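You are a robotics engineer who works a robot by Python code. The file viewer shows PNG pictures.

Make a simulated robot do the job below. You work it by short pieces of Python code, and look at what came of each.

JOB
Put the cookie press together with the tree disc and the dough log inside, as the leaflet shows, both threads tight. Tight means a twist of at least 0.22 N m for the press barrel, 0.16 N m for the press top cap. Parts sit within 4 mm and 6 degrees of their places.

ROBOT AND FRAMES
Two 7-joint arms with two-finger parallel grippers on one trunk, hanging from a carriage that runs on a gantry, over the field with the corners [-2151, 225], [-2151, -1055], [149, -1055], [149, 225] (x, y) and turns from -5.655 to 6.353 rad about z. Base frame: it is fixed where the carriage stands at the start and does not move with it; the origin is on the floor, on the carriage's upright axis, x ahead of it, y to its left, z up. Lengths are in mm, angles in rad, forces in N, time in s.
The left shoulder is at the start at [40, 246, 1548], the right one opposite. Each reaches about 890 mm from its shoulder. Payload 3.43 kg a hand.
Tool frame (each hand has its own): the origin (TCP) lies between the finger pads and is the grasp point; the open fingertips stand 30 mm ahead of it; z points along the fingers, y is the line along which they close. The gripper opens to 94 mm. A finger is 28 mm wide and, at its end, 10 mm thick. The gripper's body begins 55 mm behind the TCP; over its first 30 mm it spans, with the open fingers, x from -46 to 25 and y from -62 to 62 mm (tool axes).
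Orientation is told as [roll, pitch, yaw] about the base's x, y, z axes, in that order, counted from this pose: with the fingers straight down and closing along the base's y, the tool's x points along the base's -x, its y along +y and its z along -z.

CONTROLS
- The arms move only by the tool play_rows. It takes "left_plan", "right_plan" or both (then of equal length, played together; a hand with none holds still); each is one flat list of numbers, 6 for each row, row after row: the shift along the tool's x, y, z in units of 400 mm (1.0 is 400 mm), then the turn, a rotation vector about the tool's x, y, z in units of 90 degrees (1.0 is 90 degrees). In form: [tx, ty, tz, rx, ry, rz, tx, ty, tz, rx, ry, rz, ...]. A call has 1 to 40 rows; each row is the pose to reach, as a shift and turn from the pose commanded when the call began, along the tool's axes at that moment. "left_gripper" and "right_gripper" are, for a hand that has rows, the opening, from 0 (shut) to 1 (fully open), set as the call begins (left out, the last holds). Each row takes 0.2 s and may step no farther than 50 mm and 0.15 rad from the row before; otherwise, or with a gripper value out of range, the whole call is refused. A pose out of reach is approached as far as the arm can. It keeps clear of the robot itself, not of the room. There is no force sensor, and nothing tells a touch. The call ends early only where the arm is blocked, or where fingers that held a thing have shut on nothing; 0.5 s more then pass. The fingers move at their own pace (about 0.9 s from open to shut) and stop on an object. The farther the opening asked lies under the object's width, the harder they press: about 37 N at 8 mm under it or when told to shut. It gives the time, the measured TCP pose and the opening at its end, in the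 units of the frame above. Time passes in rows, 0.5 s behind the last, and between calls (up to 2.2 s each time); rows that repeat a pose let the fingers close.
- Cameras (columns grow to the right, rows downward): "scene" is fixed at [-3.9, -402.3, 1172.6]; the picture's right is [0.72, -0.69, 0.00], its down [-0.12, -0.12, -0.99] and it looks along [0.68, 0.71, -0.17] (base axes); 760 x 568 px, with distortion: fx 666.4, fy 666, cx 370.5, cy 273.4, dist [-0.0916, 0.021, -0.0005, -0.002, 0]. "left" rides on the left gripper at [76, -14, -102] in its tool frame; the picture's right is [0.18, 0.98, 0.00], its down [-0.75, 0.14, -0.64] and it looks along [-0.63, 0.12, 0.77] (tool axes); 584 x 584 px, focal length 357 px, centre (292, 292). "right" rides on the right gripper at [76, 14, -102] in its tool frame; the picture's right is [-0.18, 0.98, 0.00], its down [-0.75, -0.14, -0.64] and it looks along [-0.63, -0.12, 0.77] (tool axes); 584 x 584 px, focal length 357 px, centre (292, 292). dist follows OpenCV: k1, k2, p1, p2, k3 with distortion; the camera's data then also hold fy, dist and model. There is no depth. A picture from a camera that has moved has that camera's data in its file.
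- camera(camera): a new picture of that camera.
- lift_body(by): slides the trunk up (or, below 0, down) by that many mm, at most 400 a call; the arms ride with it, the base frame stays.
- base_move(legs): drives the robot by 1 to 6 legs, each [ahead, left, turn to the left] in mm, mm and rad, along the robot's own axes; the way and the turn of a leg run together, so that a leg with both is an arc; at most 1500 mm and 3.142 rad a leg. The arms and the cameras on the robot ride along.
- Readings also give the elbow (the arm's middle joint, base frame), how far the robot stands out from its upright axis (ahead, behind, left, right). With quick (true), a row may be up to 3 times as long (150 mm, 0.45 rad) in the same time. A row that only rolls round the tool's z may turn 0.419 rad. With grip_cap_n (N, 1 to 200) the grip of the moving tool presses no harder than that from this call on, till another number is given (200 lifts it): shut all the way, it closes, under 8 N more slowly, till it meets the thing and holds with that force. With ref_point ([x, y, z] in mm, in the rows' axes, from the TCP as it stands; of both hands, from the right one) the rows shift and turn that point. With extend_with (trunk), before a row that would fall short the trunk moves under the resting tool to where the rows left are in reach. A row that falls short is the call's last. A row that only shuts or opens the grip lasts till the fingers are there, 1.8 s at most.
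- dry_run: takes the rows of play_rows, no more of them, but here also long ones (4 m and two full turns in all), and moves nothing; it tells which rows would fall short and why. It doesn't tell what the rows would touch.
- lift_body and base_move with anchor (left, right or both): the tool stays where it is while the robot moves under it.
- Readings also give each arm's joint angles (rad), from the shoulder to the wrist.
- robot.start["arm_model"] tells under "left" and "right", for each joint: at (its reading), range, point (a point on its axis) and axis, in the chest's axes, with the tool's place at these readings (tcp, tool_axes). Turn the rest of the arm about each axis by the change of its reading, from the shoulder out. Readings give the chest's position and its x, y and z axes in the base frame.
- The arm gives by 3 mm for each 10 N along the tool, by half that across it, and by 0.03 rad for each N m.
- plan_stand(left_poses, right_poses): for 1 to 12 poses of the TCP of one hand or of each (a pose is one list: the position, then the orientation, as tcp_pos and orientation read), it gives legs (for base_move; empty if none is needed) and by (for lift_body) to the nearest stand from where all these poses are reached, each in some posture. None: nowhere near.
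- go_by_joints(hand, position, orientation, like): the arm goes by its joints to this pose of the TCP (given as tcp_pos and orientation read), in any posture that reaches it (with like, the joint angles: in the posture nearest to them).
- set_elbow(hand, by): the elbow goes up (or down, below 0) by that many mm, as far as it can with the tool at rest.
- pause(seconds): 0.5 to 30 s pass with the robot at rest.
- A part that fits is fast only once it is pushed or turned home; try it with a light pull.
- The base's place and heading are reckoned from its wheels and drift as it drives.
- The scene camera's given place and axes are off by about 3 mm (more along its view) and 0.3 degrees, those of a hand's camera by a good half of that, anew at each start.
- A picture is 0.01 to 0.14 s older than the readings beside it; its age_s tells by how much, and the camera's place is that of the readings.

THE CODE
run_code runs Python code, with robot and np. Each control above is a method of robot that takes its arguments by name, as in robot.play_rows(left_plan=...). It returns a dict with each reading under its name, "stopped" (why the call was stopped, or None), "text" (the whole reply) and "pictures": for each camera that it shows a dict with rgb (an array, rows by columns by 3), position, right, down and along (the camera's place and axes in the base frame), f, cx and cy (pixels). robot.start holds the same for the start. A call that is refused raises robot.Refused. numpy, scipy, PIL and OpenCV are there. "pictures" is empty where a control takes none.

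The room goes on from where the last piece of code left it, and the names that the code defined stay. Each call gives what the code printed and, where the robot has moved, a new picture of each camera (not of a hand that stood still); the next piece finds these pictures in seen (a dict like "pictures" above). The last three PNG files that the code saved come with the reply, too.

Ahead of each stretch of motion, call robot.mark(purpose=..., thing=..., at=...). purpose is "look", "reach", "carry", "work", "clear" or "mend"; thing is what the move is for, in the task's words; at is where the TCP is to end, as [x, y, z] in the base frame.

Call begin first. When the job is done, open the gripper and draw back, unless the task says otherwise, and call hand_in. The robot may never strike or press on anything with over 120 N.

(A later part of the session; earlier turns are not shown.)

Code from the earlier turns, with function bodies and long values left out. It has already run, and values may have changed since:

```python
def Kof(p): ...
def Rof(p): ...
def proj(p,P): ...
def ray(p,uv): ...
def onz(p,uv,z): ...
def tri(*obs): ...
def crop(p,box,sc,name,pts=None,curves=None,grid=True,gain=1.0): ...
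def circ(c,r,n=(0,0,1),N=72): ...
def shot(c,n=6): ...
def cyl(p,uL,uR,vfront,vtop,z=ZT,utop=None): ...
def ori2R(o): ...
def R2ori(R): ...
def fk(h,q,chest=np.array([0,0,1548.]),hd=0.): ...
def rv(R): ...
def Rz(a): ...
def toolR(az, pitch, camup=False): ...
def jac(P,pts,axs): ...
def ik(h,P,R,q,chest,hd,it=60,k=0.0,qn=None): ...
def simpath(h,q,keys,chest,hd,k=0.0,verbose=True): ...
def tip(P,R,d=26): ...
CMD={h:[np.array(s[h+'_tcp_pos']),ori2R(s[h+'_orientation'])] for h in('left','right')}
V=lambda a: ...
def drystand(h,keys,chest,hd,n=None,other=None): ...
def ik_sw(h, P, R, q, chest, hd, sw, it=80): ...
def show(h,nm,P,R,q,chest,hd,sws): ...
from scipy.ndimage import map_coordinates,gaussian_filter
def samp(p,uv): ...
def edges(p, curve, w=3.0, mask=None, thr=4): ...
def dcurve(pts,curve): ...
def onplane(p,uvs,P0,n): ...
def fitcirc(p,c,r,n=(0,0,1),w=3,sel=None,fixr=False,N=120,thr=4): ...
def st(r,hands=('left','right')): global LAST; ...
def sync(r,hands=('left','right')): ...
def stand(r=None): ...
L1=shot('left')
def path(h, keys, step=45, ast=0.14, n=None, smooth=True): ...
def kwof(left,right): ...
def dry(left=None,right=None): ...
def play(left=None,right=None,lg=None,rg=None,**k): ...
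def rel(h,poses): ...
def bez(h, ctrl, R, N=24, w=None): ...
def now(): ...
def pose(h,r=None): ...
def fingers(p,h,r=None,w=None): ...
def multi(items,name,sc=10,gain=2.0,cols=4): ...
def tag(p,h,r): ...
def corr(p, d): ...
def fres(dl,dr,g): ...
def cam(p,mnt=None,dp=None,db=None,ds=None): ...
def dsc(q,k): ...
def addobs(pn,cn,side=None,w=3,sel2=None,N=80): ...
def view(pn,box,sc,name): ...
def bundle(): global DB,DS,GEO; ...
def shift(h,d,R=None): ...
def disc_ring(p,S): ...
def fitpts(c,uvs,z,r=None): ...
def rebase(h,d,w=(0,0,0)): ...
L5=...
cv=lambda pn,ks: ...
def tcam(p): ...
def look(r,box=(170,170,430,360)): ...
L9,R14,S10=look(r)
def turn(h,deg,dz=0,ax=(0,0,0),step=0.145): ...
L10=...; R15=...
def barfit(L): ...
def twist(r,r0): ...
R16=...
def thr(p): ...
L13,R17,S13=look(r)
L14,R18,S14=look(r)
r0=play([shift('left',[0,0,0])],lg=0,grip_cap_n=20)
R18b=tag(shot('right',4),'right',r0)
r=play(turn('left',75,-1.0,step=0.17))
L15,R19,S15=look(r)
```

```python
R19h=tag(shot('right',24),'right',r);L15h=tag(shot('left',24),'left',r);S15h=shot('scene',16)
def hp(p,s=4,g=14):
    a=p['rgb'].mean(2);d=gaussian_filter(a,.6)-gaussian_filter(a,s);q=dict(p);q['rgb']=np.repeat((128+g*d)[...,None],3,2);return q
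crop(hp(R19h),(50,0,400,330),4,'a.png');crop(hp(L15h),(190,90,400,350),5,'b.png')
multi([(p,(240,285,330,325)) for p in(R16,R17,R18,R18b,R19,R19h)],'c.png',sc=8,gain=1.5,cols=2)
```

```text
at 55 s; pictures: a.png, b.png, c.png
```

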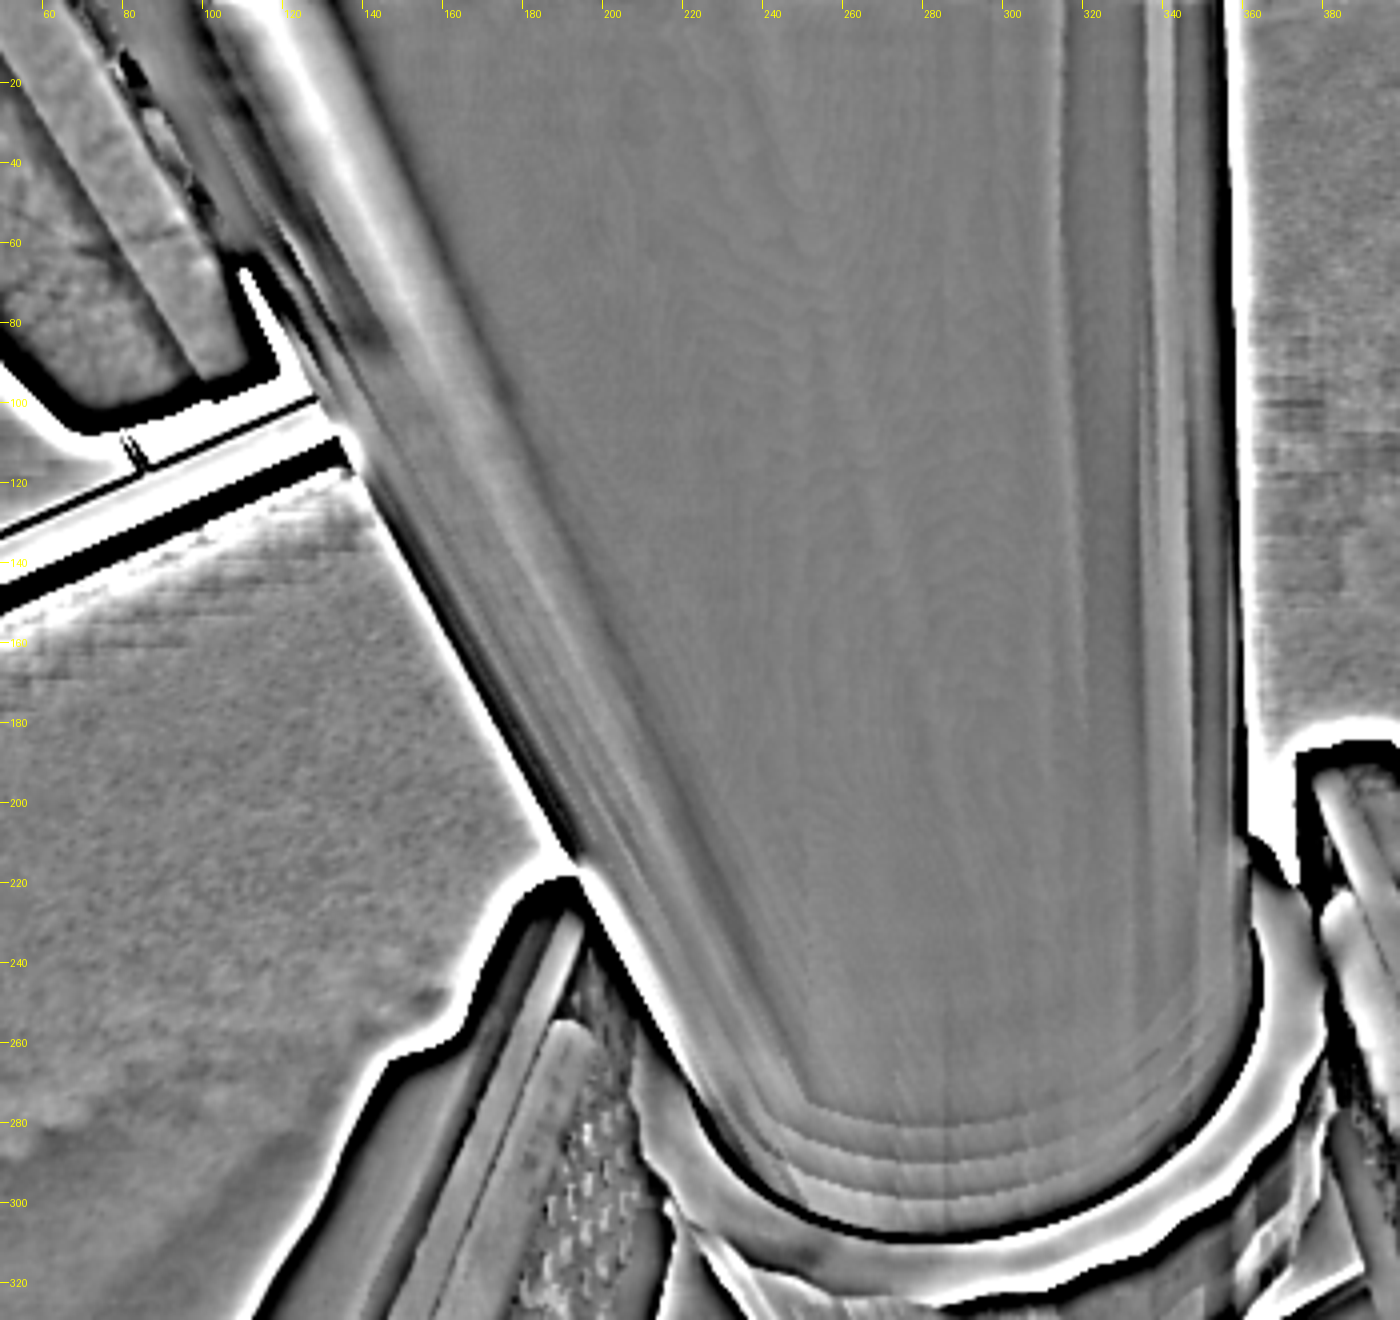

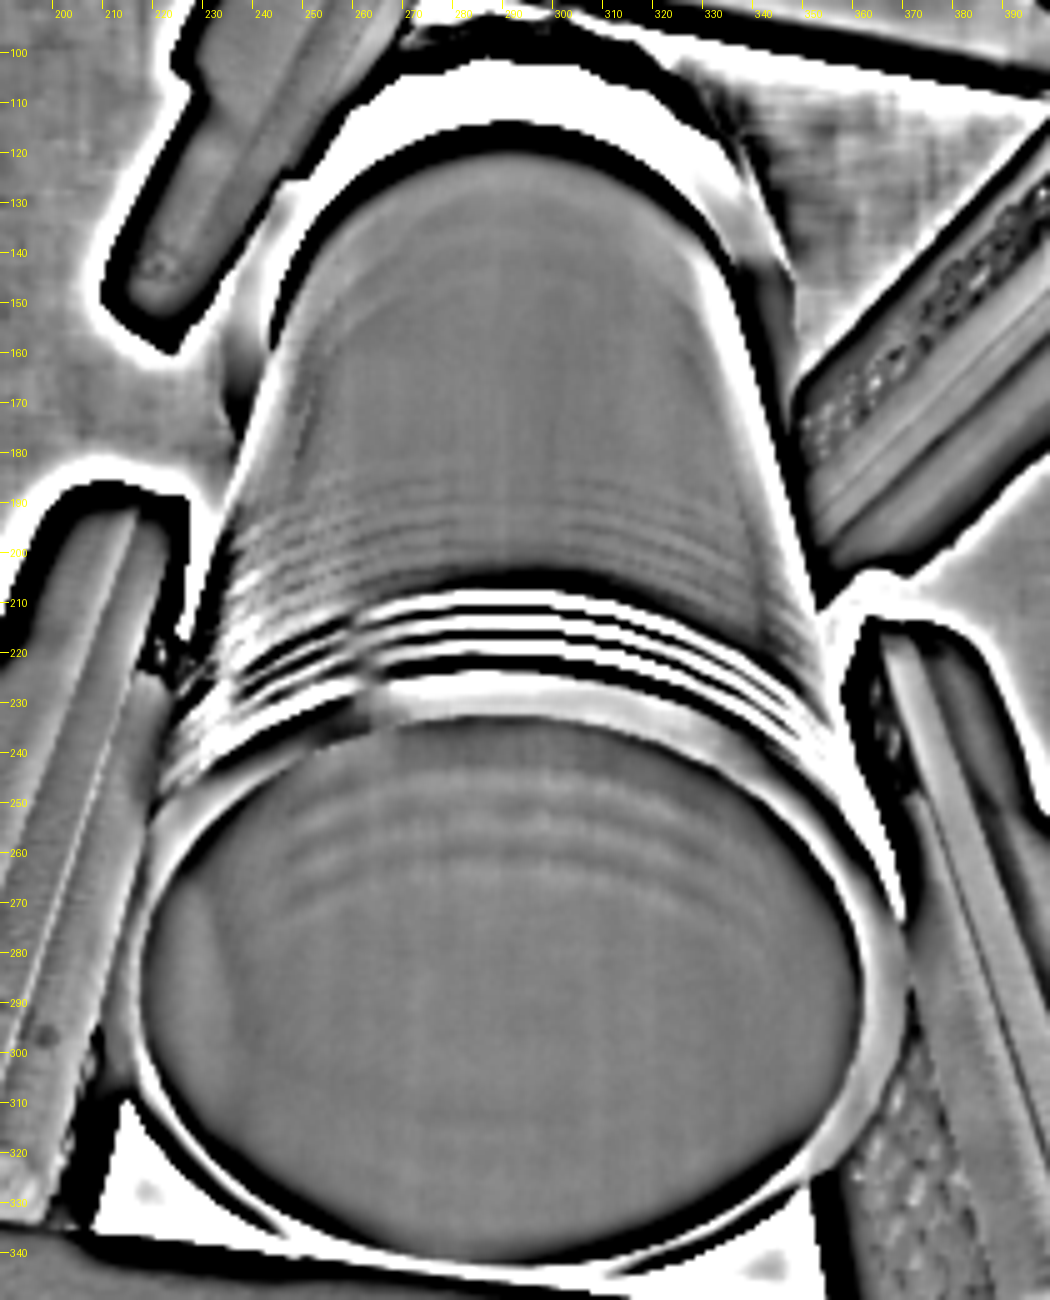

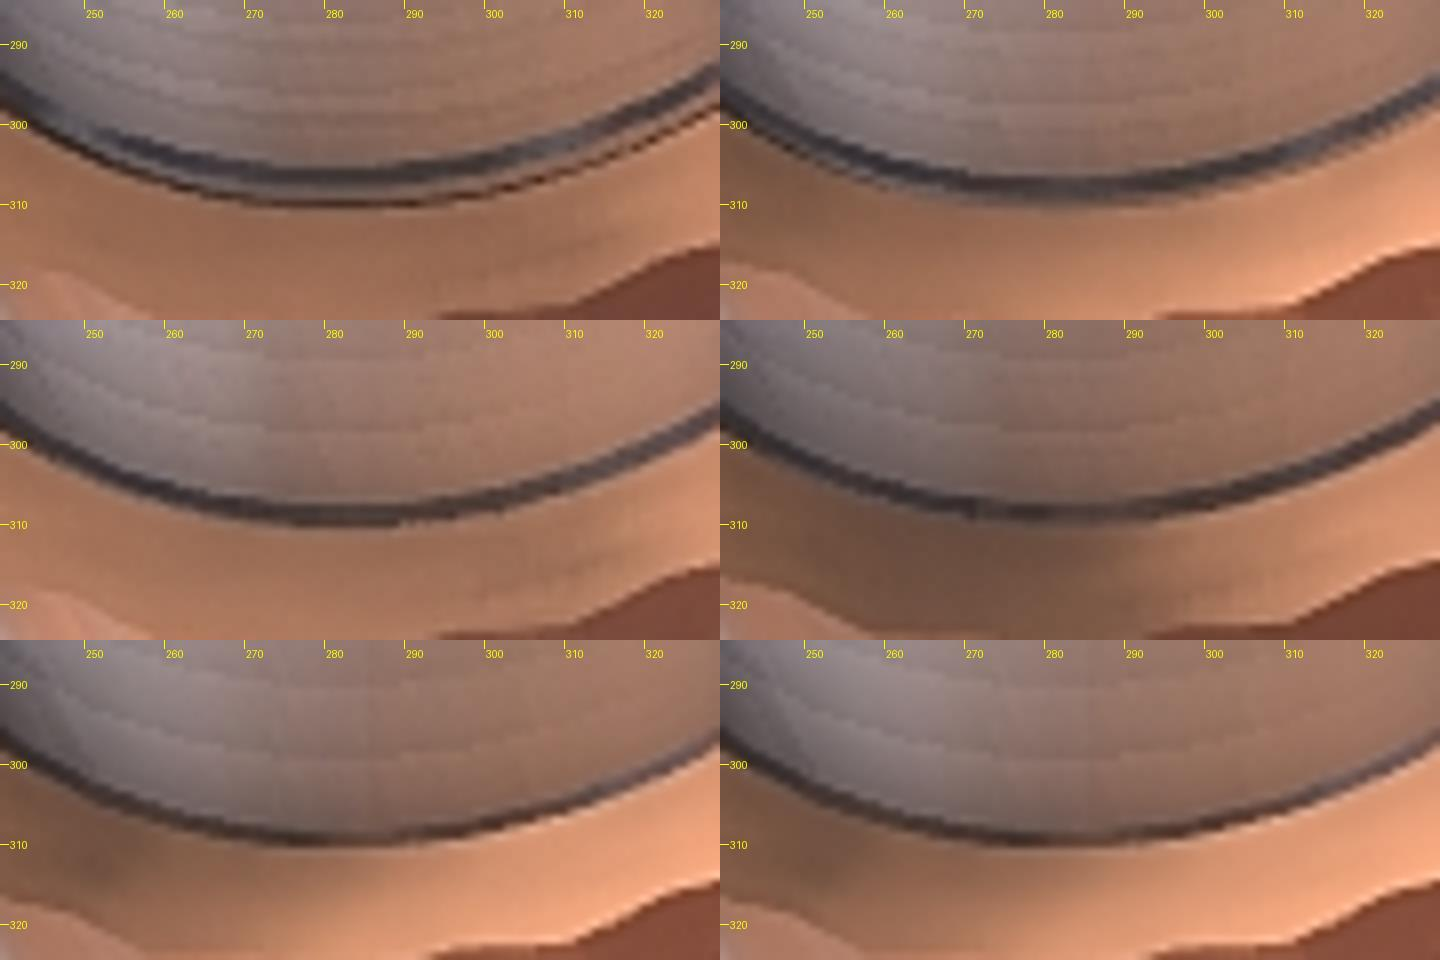

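```python
r0=r
r=play(turn('left',85,-0.7,step=0.17))
L16,R20,S16=look(r);twist(r,r0);barfit(L16)
R20h=tag(shot('right',24),'right',r);S16h=shot('scene',16);print(thr(R19h),thr(R20h),r['right_grip_width'],r0['right_grip_width'],r['right_joint angles'],r0['right_joint angles'])
multi([(p,(240,285,330,325)) for p in(R17,R18,R19h,R20h)],'c.png',sc=8,gain=1.5,cols=2)
```

```text
t 56.8 stopped None chest [146.6, 9.3, 1458.5] base [145.7, 8.6, -0.263]
  left [553.4, 127.5, 987.1] [-0.005, 0.0, 0.064] w 53.5 err [-2.1  0.6  0.5] [-0.005 -0.    -0.006] q [-0.188, 0.061, -0.14, 2.011, 0.15, -1.815, 0.328] elb [218.6, 260.7, 1121.6]
  !! ["left joints allow a turn about the tool's z of: [0.175, -3.142]"]
left turn since [ 0.0001 -0.0047 -1.481 ] [ 0.2  0.4 -1.1]
right turn since [-0.002   0.0004  0.0021] [-0.1 -0.1  0. ]
barrel top in tool [  0.34  -0.28 -12.68] 0.034
307.5 307.55 66.4 66.5 [0.504, 0.056, -1.585, 0.929, 0.038, 0.386, -2.588] [0.504, 0.056, -1.585, 0.927, 0.038, 0.387, -2.588]
at 57 s; pictures: scene, left, a.png, c.png
```

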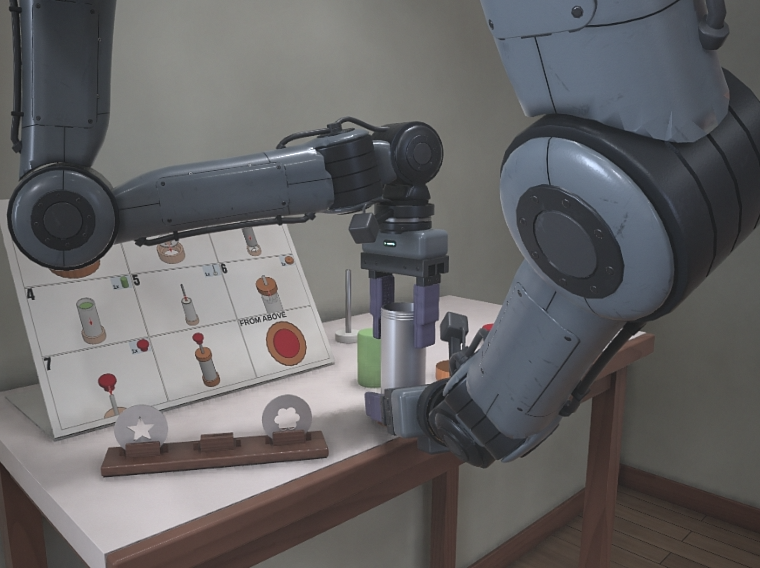

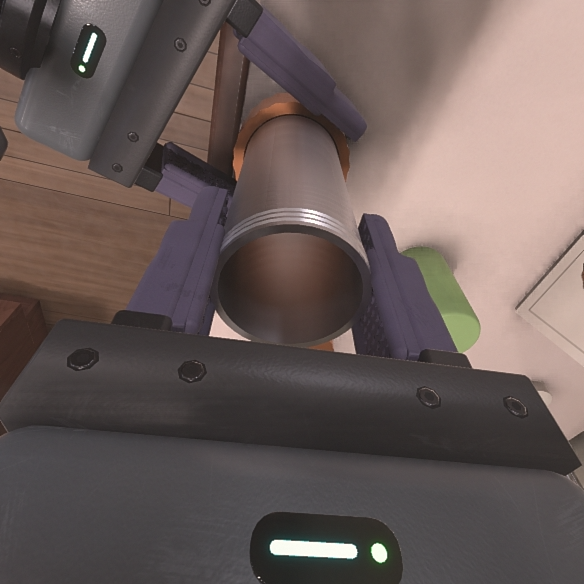

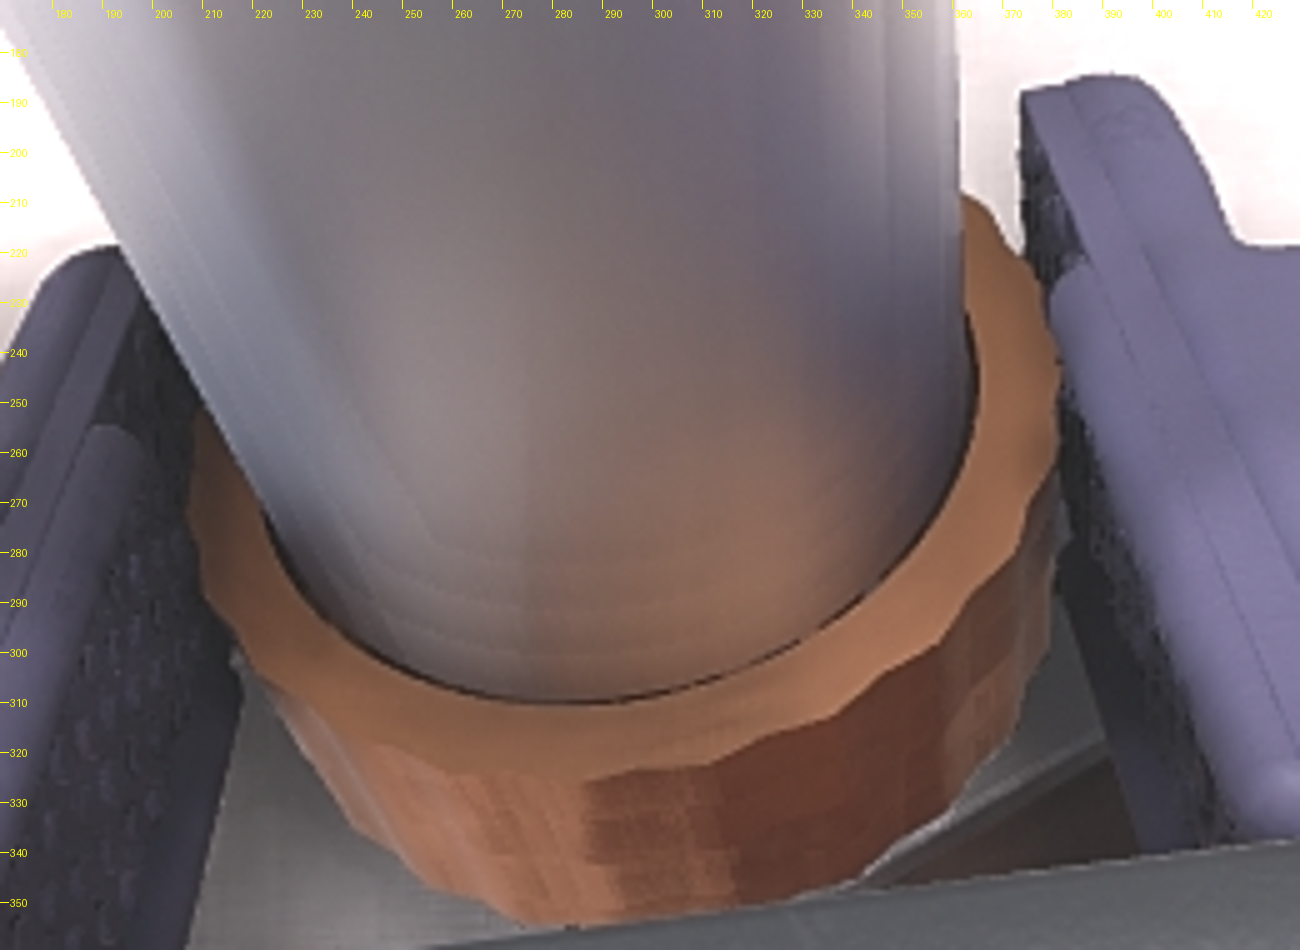

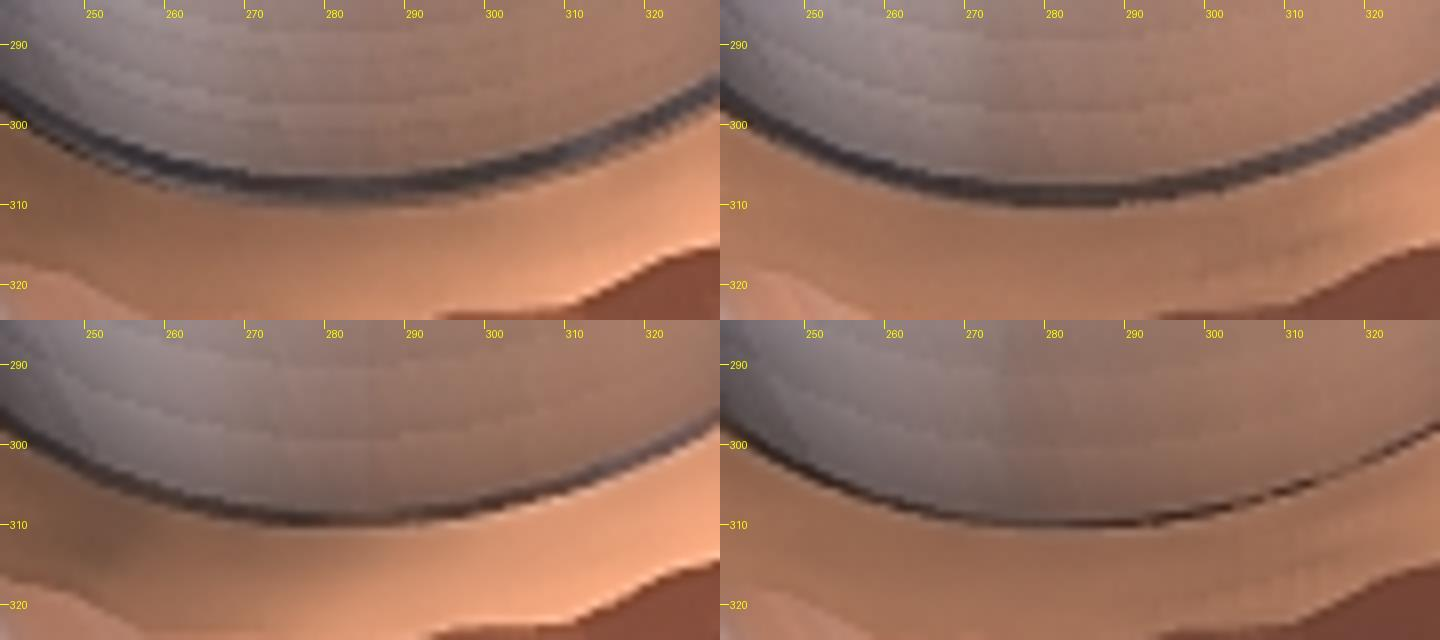

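```python
r=play([shift('left',[0,0,0.3])],lg=65)
r=play(turn('left',-165,0,step=0.36))
r0=play([shift('left',[0,0,0])],lg=0,grip_cap_n=20)
R20b=tag(shot('right',8),'right',r0);S16b=shot('scene',16)
r=play(turn('left',95,-0.8,step=0.17))
L17,R21,S17=look(r);twist(r,r0);barfit(L17)
R21h=tag(shot('right',24),'right',r);S17h=shot('scene',16);print(r['right_grip_width'],r0['right_grip_width'],r['right_joint angles'],r0['right_joint angles'])
multi([(p,(240,285,330,325)) for p in(R19h,R20h,R20b,R21h)],'c.png',sc=8,gain=1.5,cols=2)
```

```text
t 57.6 stopped None chest [146.6, 9.3, 1458.5] base [145.7, 8.6, -0.263]
  left [553.6, 127.6, 987.2] [-0.006, 0.0, 0.062] w 65.3 err [-1.9  0.7  0.3] [-0.006 -0.    -0.008] q [-0.188, 0.059, -0.138, 2.011, 0.15, -1.815, 0.326] elb [218.6, 260.7, 1121.6]
  !! ["left joints allow a turn about the tool's z of: [0.175, -3.142]"]
t 59.8 stopped None chest [146.5, 9.3, 1458.5] base [145.7, 8.6, -0.263]
  left [554.2, 127.2, 987.5] [0.005, 0.003, 2.951] w 65.3 err [-1.3  0.3  0.6] [-0.005 -0.002  0.001] q [-0.019, 0.344, -0.538, 1.946, 1.045, -1.904, 2.761] elb [296.2, 329.7, 1135.3]
  !! ["left joints allow a turn about the tool's z of: [2.967, -0.349]"]
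t 60.9 stopped None chest [146.5, 9.3, 1458.5] base [145.7, 8.6, -0.263]
  left [554.2, 127.1, 987.6] [0.005, 0.003, 2.951] w 54.0 err [-1.3  0.2  0.7] [-0.005 -0.002  0.001] q [-0.019, 0.344, -0.538, 1.946, 1.045, -1.904, 2.763] elb [294.2, 328.1, 1134.6]
  !! ["left joints allow a turn about the tool's z of: [2.967, -0.349]"]
t 63.4 stopped None chest [146.7, 9.3, 1458.5] base [145.8, 8.6, -0.263]
  left [556.4, 128.6, 985.8] [0.001, -0.002, 1.301] w 53.4 err [ 0.9  1.7 -0.3] [0.002 0.    0.009] q [-0.134, 0.195, -0.312, 1.986, 0.557, -1.838, 1.363] elb [248.1, 295.8, 1124.7]
  !! ["left joints allow a turn about the tool's z of: [1.396, -1.92]"]
left turn since [ 0.0071 -0.0009 -1.65  ] [ 2.2  1.5 -1.8]
right turn since [ 0.0014  0.0005 -0.0141] [ 0.1 -1.6 -1.3]
barrel top in tool [  0.76  -0.2  -13.39] 0.029
66.3 66.4 [0.499, 0.058, -1.581, 0.93, 0.047, 0.379, -2.588] [0.504, 0.058, -1.587, 0.929, 0.04, 0.387, -2.59]
at 63 s; pictures: scene, left, a.png, c.png
```

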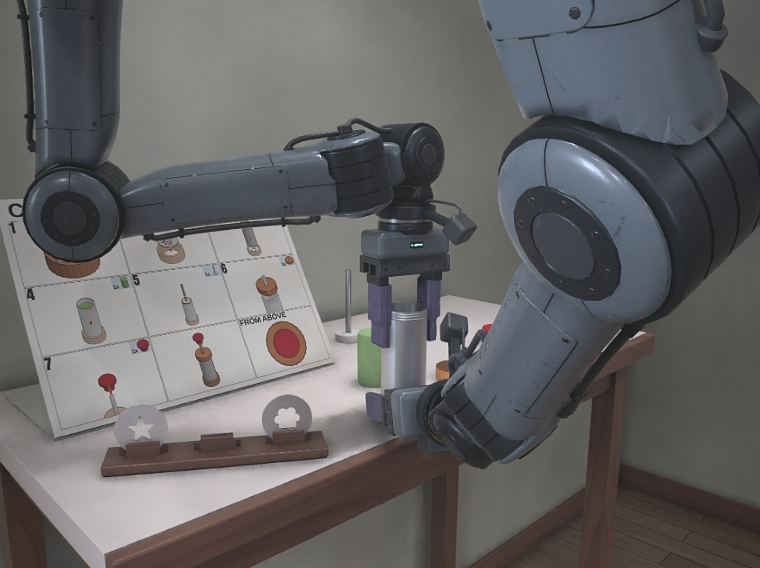

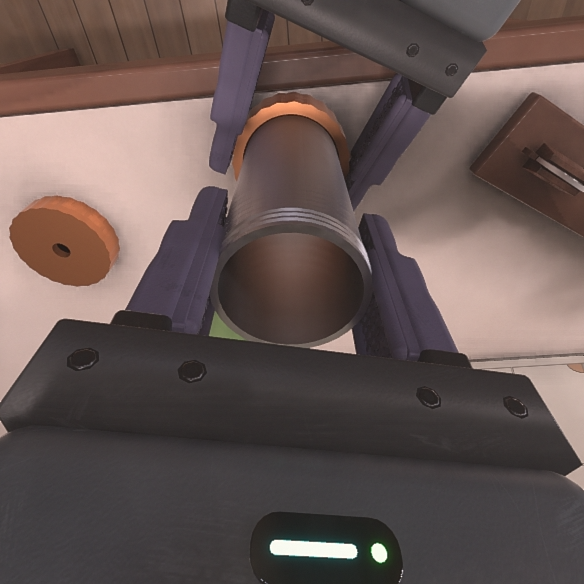

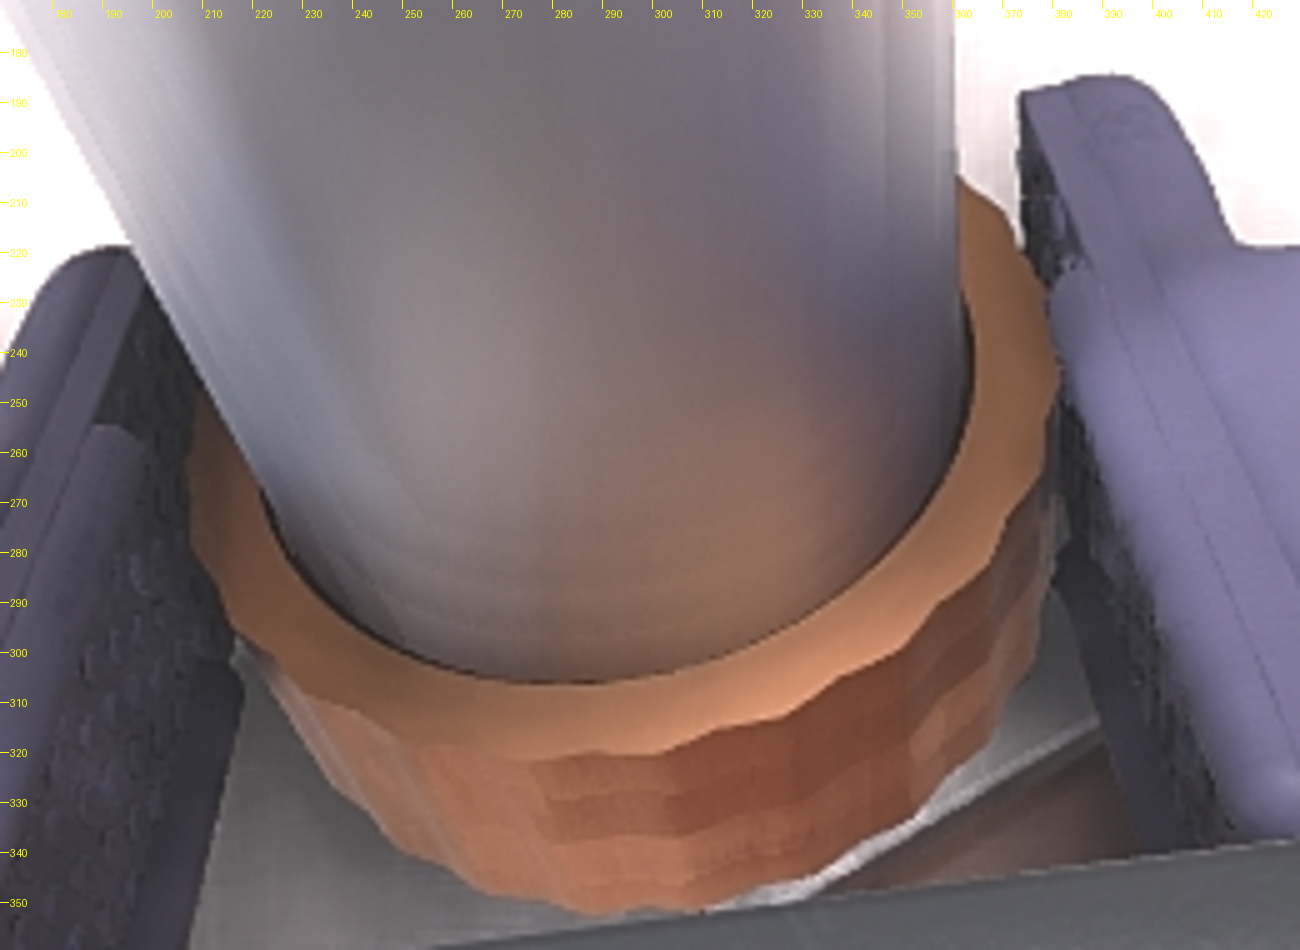

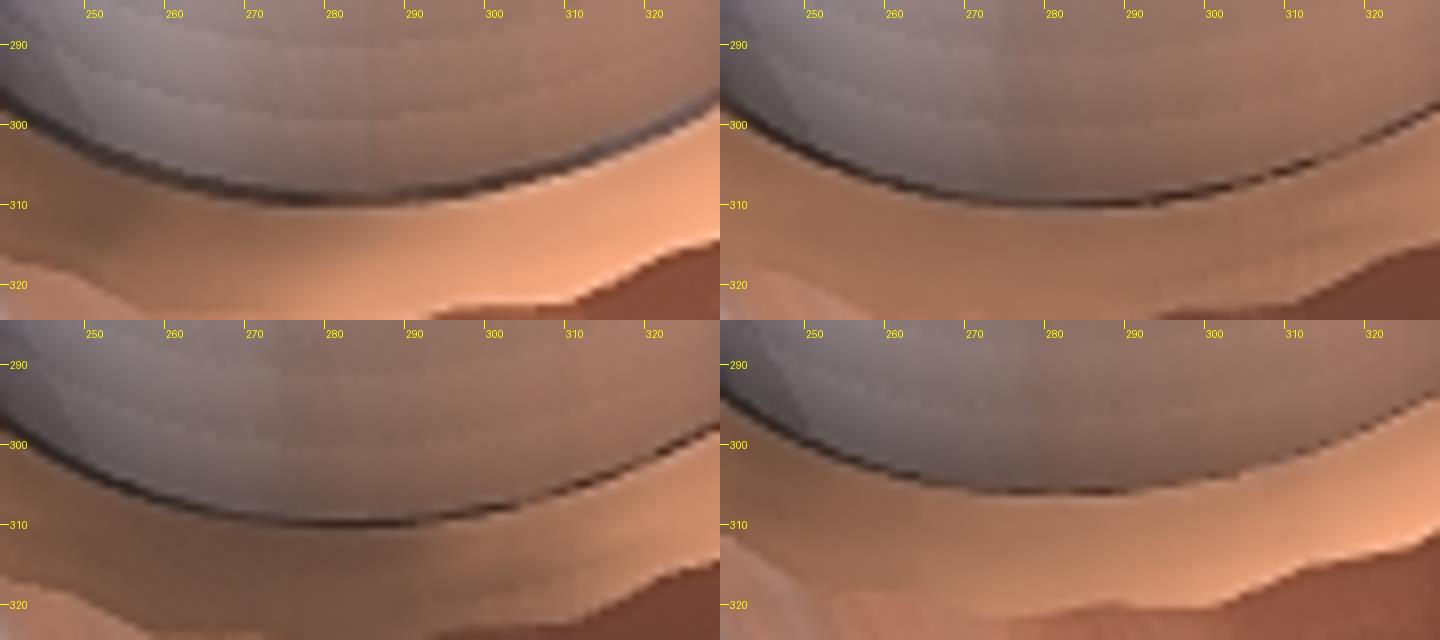

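```python
robot.mark(purpose='clear',thing='press barrel',at=[555.,128.,1066.])
r=play([shift('left',[0,0,0])],[shift('right',[0,0,0])],lg=68,rg=78)
r=robot.lift_body(by=80)
for h in CMD: CMD[h][0]=CMD[h][0]+[0,0,80]
st(r)
L18=tag(shot('left'),'left',r);R22=tag(shot('right'),'right',r);S18=shot('scene')
for p in(L18,R22):
    a,ra,e,m=fitcirc(cam(p),(555.3,128,999.5),24,w=4);print(a,2*ra,m)
    crop(p,(180,100,400,270) if p is L18 else (100,20,400,220),5,'a.png' if p is L18 else 'b.png',pts=e)
```

```text
t 64.1 stopped None chest [146.6, 9.3, 1458.5] base [145.7, 8.6, -0.263]
  left [556.5, 128.7, 985.8] [0.002, -0.001, 1.293] w 68.4 err [ 1.   1.8 -0.3] [0.002 0.002 0.001] q [-0.134, 0.194, -0.311, 1.986, 0.555, -1.838, 1.353] elb [248.5, 293.0, 1121.0]
  right [545.8, 113.7, 886.0] [-0.007, 1.309, -2.008] w 78.4 err [ 0.3  1.  -0.1] [0.001 0.002 0.006] q [0.508, 0.058, -1.588, 0.925, 0.037, 0.391, -2.59] elb [283.8, -272.0, 1160.1]
  !! ["left joints allow a turn about the tool's z of: [1.396, -1.92]", "right joints allow a turn about the tool's z of: [2.967, -1.222]"]
t 65.7 stopped None chest [146.9, 10.9, 1538.2] base [145.7, 8.6, -0.263]
  left [554.8, 127.2, 1064.9] [0.002, -0.001, 1.292] w 68.4 err [-0.7  0.3 -1.2] [0.002 0.002 0.   ] q [-0.133, 0.199, -0.321, 1.984, 0.572, -1.84, 1.344] elb [249.6, 295.8, 1205.8]
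  right [545.1, 113.4, 966.2] [-0.006, 1.309, -2.008] w 78.4 err [-0.4  0.7  0.1] [0.001 0.001 0.005] q [0.497, 0.056, -1.56, 0.927, 0.009, 0.389, -2.616] elb [282.3, -265.8, 1237.2]
[555.26788187 128.90783748 999.5       ] 50.73975735580708 0.2560915585286878
[554.97907273 128.53501036 999.5       ] 50.729948231906945 0.21152153478367985
at 66 s; pictures: scene, right, left, a.png, b.png
```

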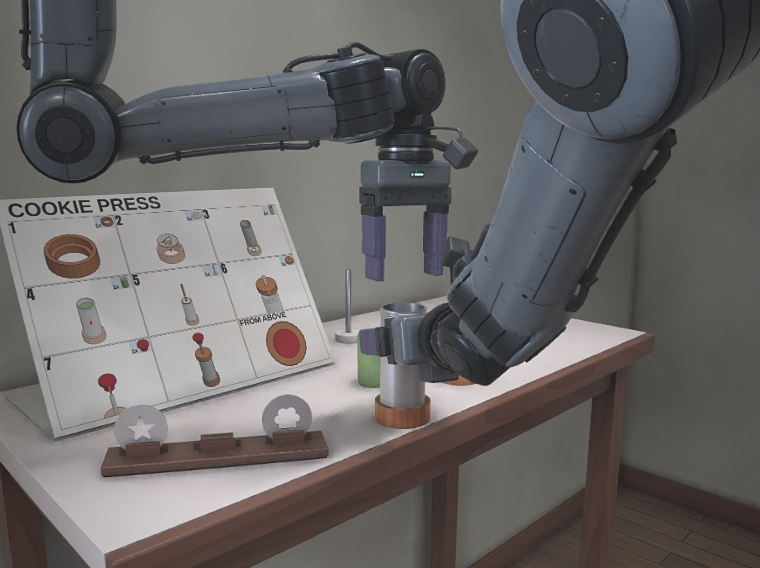

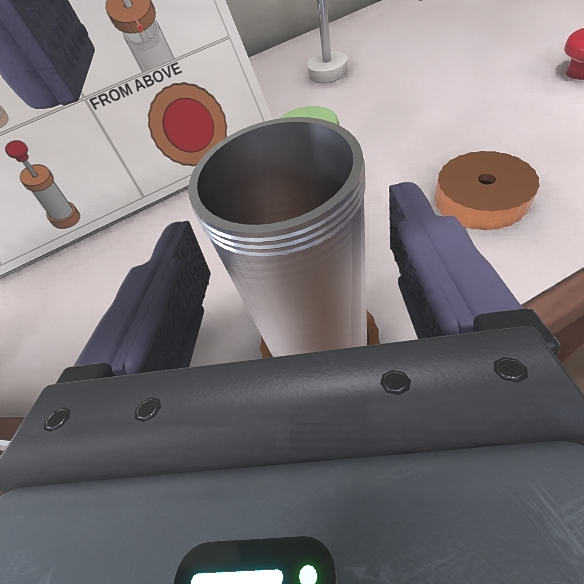

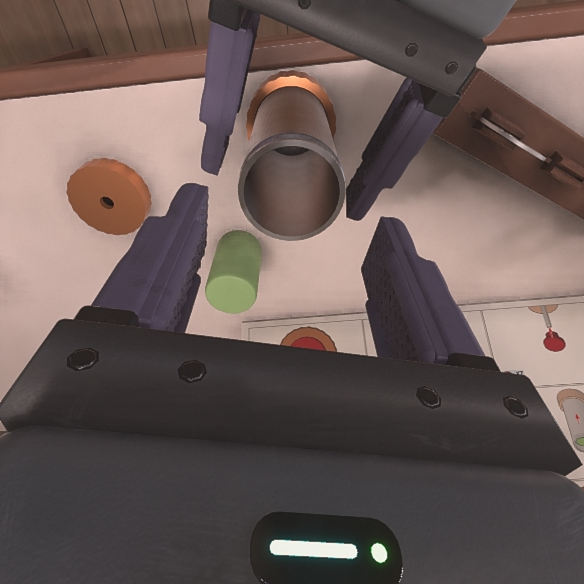

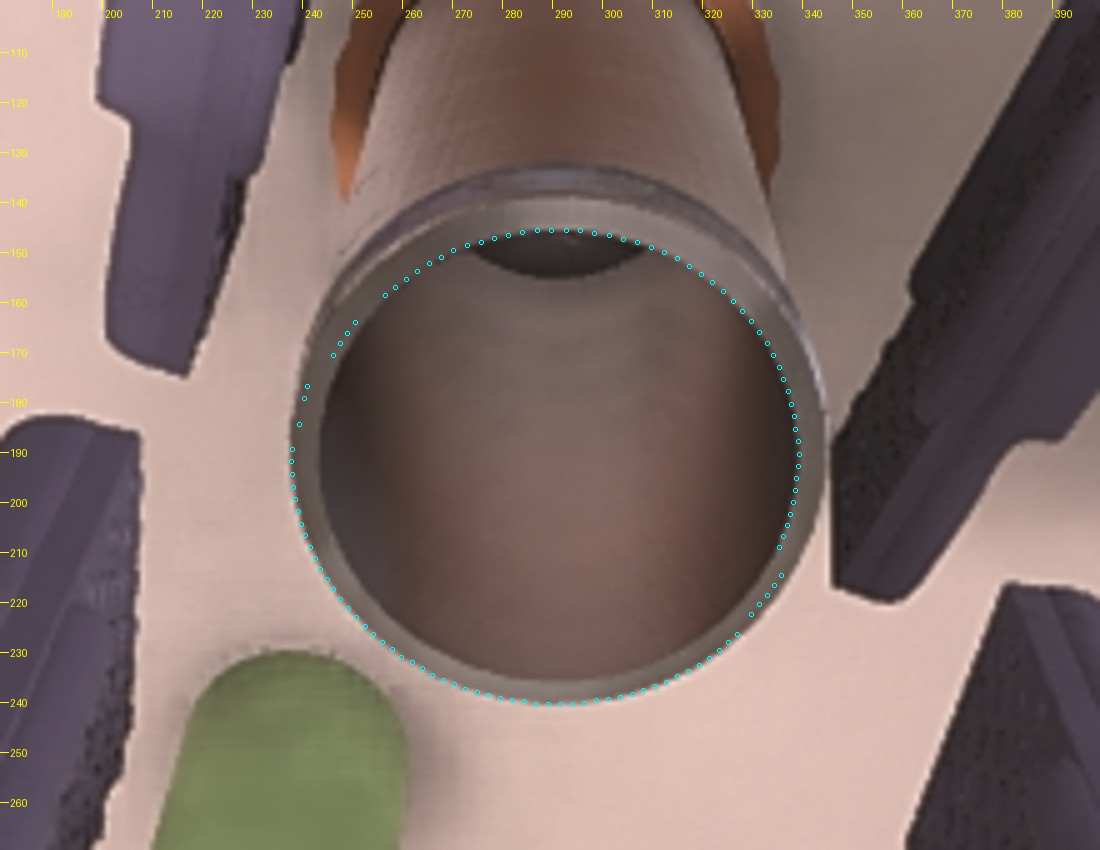

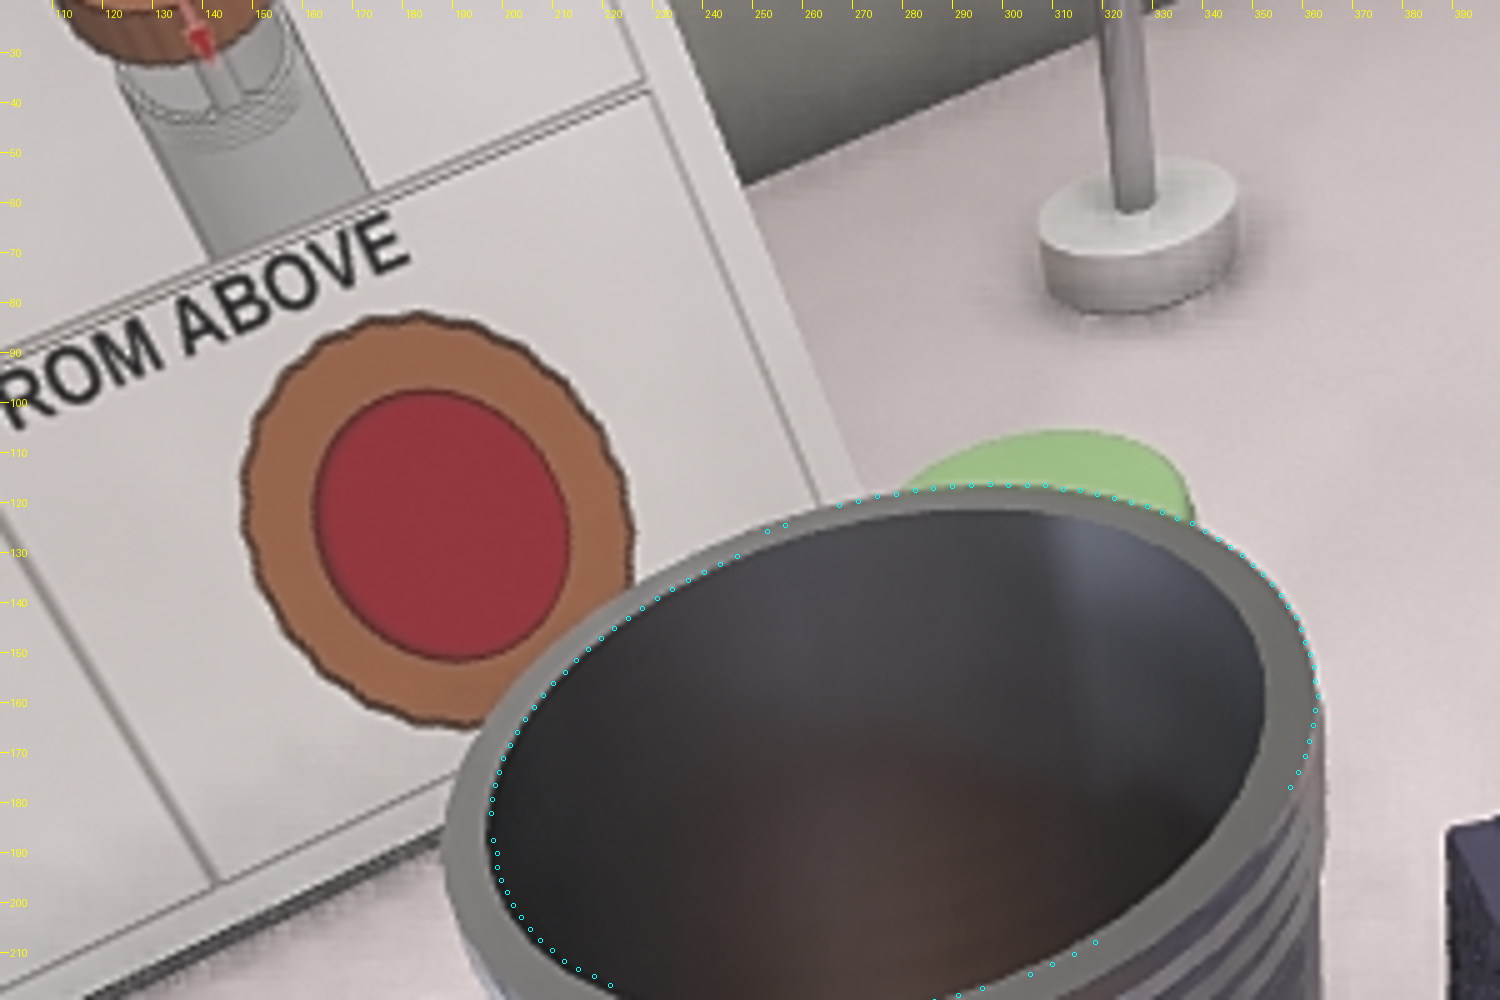

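```python
from scipy.optimize import minimize
def gradimg(p,s=0.8):
    a=np.asarray(p['rgb'],float);return [np.stack([gaussian_filter(a[...,c],s,order=o) for c in range(3)],-1) for o in((0,1),(1,0))]
def score(c,G,curves):
    t_=0
    for C_ in curves:
        uv=proj(c,C_);t=np.gradient(uv,axis=0);t/=np.linalg.norm(t,axis=1)[:,None]+1e-9
        gx,gy=[np.stack([map_coordinates(g[...,k],[uv[:,1],uv[:,0]],order=1) for k in range(3)],-1) for g in G]
        t_+=np.sqrt(np.linalg.norm(gx*t[:,1:2]-gy*t[:,0:1],axis=1)).sum()
    return t_
def fitmodel(c,model,x0,span=3,st=1.0):
    G=gradimg(c);x0=np.array(x0,float);g=np.arange(-span,span+.01,st)
    best=max(([x0[0]+i,x0[1]+j]+list(x0[2:]) for i in g for j in g),key=lambda x:score(c,G,model(x)))
    o=minimize(lambda x:-score(c,G,model(x)),best,method='Nelder-Mead',options=dict(initial_simplex=np.vstack([best,best+0.5*np.eye(len(x0))]),xatol=.01,fatol=.01))
    return o.x
def arc(c,ctr,r,side,half=80):
    v=c['position'][:2]-np.array(ctr[:2]);a=np.arctan2(v[1],v[0])+(0 if side>0 else np.pi)+np.radians(np.linspace(-half,half,40))
    return np.c_[ctr[0]+r*np.cos(a),ctr[1]+r*np.sin(a),np.full(40,ctr[2])]
def sides(c,xy,r,z0,z1,xy1=None):
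    o=[];xy=np.array(xy[:2],float);xy1=xy if xy1 is None else np.array(xy1[:2],float)
    v=c['position'][:2]-xy;a=np.arctan2(v[1],v[0]);d=np.arccos(r/np.linalg.norm(v));t=np.linspace(0,1,30)[:,None]
    for s_ in(1,-1):
        e=r*np.array([np.cos(a+s_*d),np.sin(a+s_*d)]);o.append(np.r_[xy+e,z0]*(1-t)+np.r_[xy1+e,z1]*t)
    return o
def mouth(p,x0=(555.3,128,999.5)):
    c=cam(p);return fitmodel(c,lambda x:[circ(x,23.95),circ(x,26.85)],x0)
print(mouth(L18),mouth(R22))
def dmodel(c):return lambda x:sides(c,x,x[2],866,928)+[arc(c,(x[0],x[1],x[3]-.8),x[2]-.8,-1)]
for p in(L18,L1,L10):
    c=cam(p);print('dough',fitmodel(c,dmodel(c),(619,246.5,22.2,934)))
def pmodel(c):return lambda x:[circ((x[0],x[1],872.3),x[2]),arc(c,(x[0],x[1],860.5),x[2],1)]+sides(c,x,x[3],880,900)
for p in(R22,L5):
    c=cam(p);print('plunger',fitmodel(c,pmodel(c),(744,441,23,4.8),span=6))
crop(S18,(325,260,515,440),7,'a.png',curves=[proj(cam(S18),k) for k in[circ((555.3,128,999.5),24),circ((744,441,872.3),23),circ((744,441,986),5),circ((619,246.5,934),22)]])
AX=np.array([555.3,128,0])
for z,pit in[(962,15),(950,15),(948,12),(940,15)]:
    Cb=toolR(65,pit,1)
    pl=path('left',[(AX+[0,0,1113],V(120)),(AX+[0,0,1018],V(170))],n=8)+[(AX+[0,0,1018],V(170-20*i)) for i in range(1,21)]
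    dry(pl,path('right',[(AX+[0,0,z]-Cb@np.array([0,0,17.]),Cb)],n=2))
```

```text
[554.39623228 127.56745163 999.17815694] [552.9597682  127.79421422 999.91830968]
dough [621.17898274 252.61921622  23.38791425 924.71542675]
dough [628.08703239 247.29459495  23.61096688 922.58846228]
dough [617.79719887 246.65873213  22.49490986 933.45504803]
plunger [744.6174856  441.95946662  23.57628952   5.02810849]
plunger [744.56399082 438.92749123  23.11343069   4.85218617]
dry 28 2 every row is in reach
dry 28 2 every row is in reach
dry 28 2 every row is in reach
dry 28 2 every row is in reach
at 66 s; pictures: scene, a.png
```

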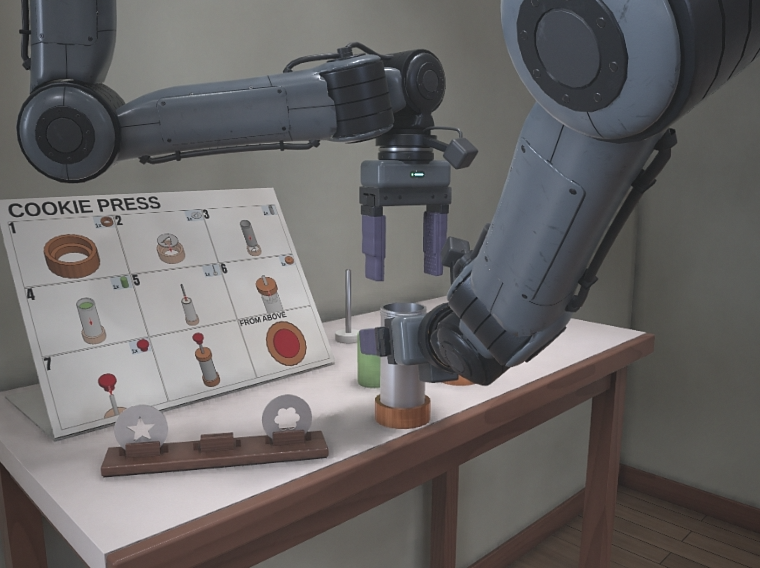

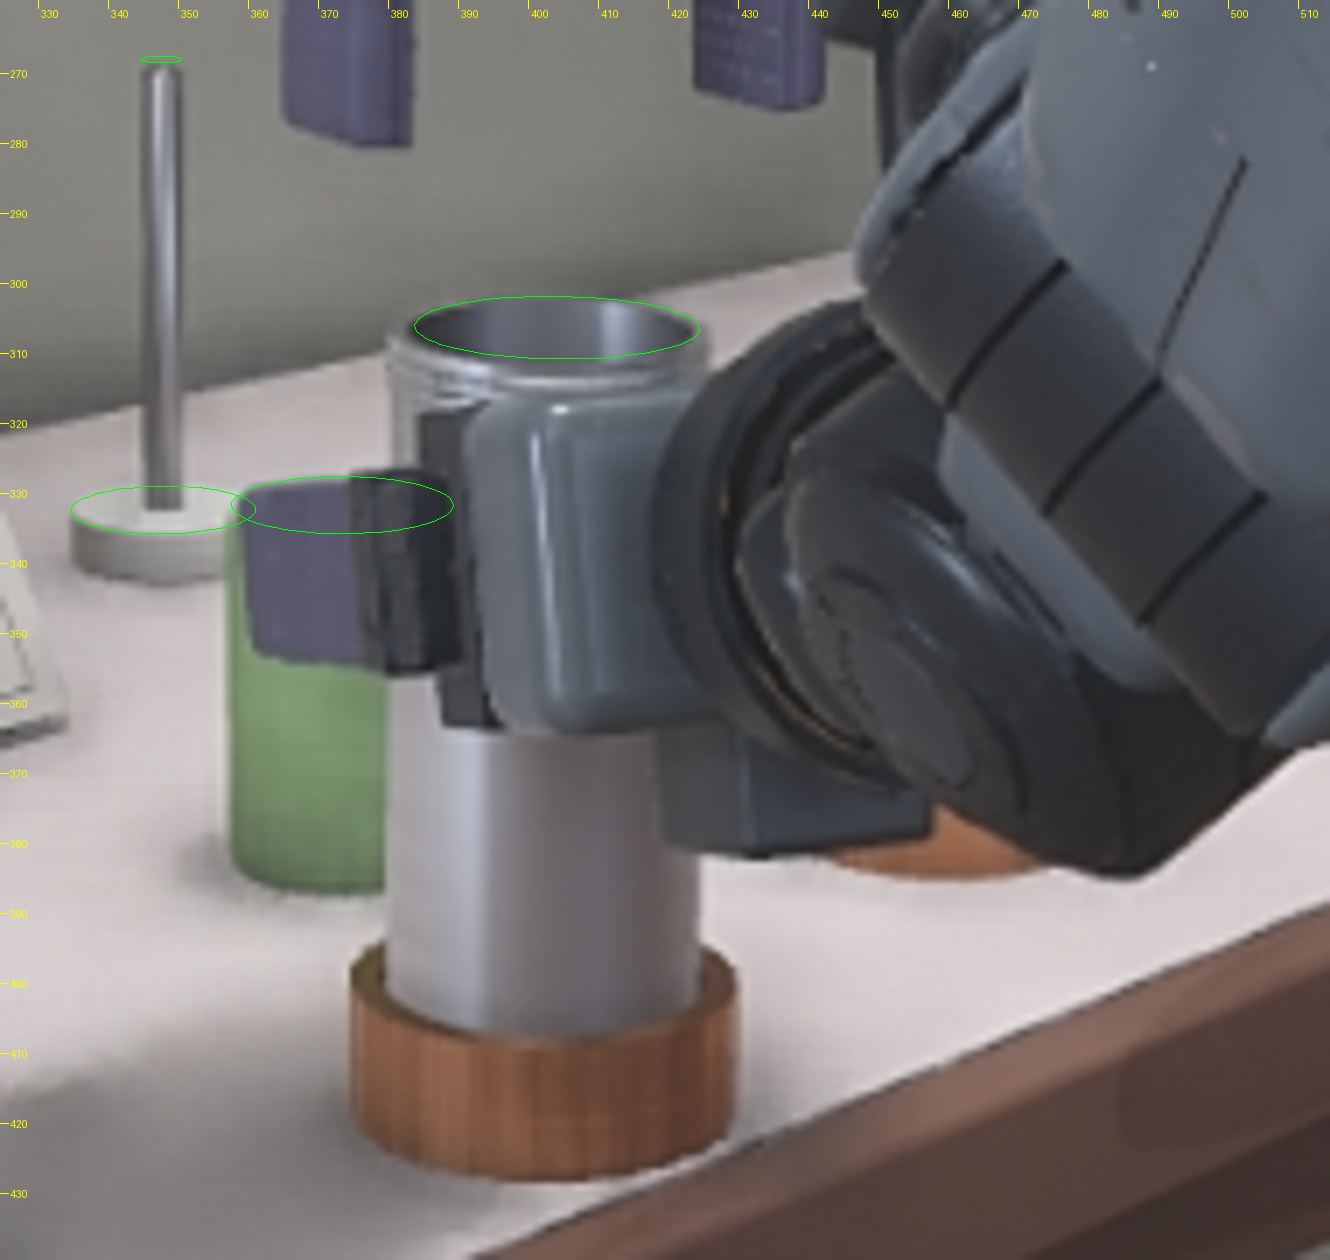

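```python
DO=np.array([618.3,246.5,933.7]);Cb=toolR(65,12,1)
pl=path('left',bez('left',[(612,235,1065),DO+[0,0,50]],V(120)),step=28)
pr=path('right',[(np.array([553.0,127.3,955])-Cb@np.array([0,0,14.]),Cb)],n=3)
print(np.round([p for p,_ in pl]))
if dry(pl,pr):
    robot.mark(purpose='reach',thing='dough log (left hand) and press barrel (right hand holds it)',at=[618.,246.,946.])
    r=play(pl,pr,lg=60,rg=64)
    L19=tag(shot('left'),'left',r);R23=tag(shot('right'),'right',r)
    m=mouth(R23,(553,127.6,999.5));print('mouth',m,'tool',R23['R'].T@(m-R23['P']))
    c=cam(L19);x=fitmodel(c,dmodel(c),(618.3,246.5,22.3,933.7));print('dough',x,'tool',L19['R'].T@(np.r_[x[:2],x[3]]-L19['P']))
    crop(L19,(200,90,400,270),6,'a.png',curves=[proj(c,k) for k in dmodel(c)(x)+[arc(c,(x[0],x[1],862),x[2]-.5,1)]])
```

```text
[[ 561.  138. 1066.]
 [ 573.  160. 1064.]
 [ 584.  181. 1059.]
 [ 595.  202. 1050.]
 [ 605.  221. 1037.]
 [ 612.  235. 1018.]
 [ 617.  244.  996.]
 [ 618.  246.  984.]]
dry 8 3 every row is in reach
t 67.7 stopped None chest [147.0, 11.0, 1538.3] base [145.7, 8.6, -0.263]
  left [618.4, 249.1, 982.7] [0.003, 0.006, 2.092] w 59.4 err [ 0.1  2.6 -1. ] [-0.007 -0.    -0.002] q [-0.016, 0.005, 0.134, 1.6, 0.794, -1.59, 1.426] elb [277.0, 237.1, 1200.6]
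  right [548.1, 115.0, 957.6] [0.01, 1.361, -1.998] w 64.2 err [ 0.9  0.1 -0.3] [-0.001 -0.002 -0.001] q [0.475, 0.005, -1.552, 0.81, 0.044, 0.501, -2.627] elb [281.1, -250.3, 1238.9]
  !! ["left joints allow a turn about the tool's z of: [6.283, -2.094]", "right joints allow a turn about the tool's z of: [2.443, -1.396]"]
mouth [554.2543183  128.22863353 998.93585456] tool [43.46794877  0.06361511  5.66203446]
dough [618.17262668 245.7454492   22.69792498 933.97405922] tool [ 2.50351619  1.72126162 48.74722228]
at 68 s; pictures: scene, right, left, a.png
```

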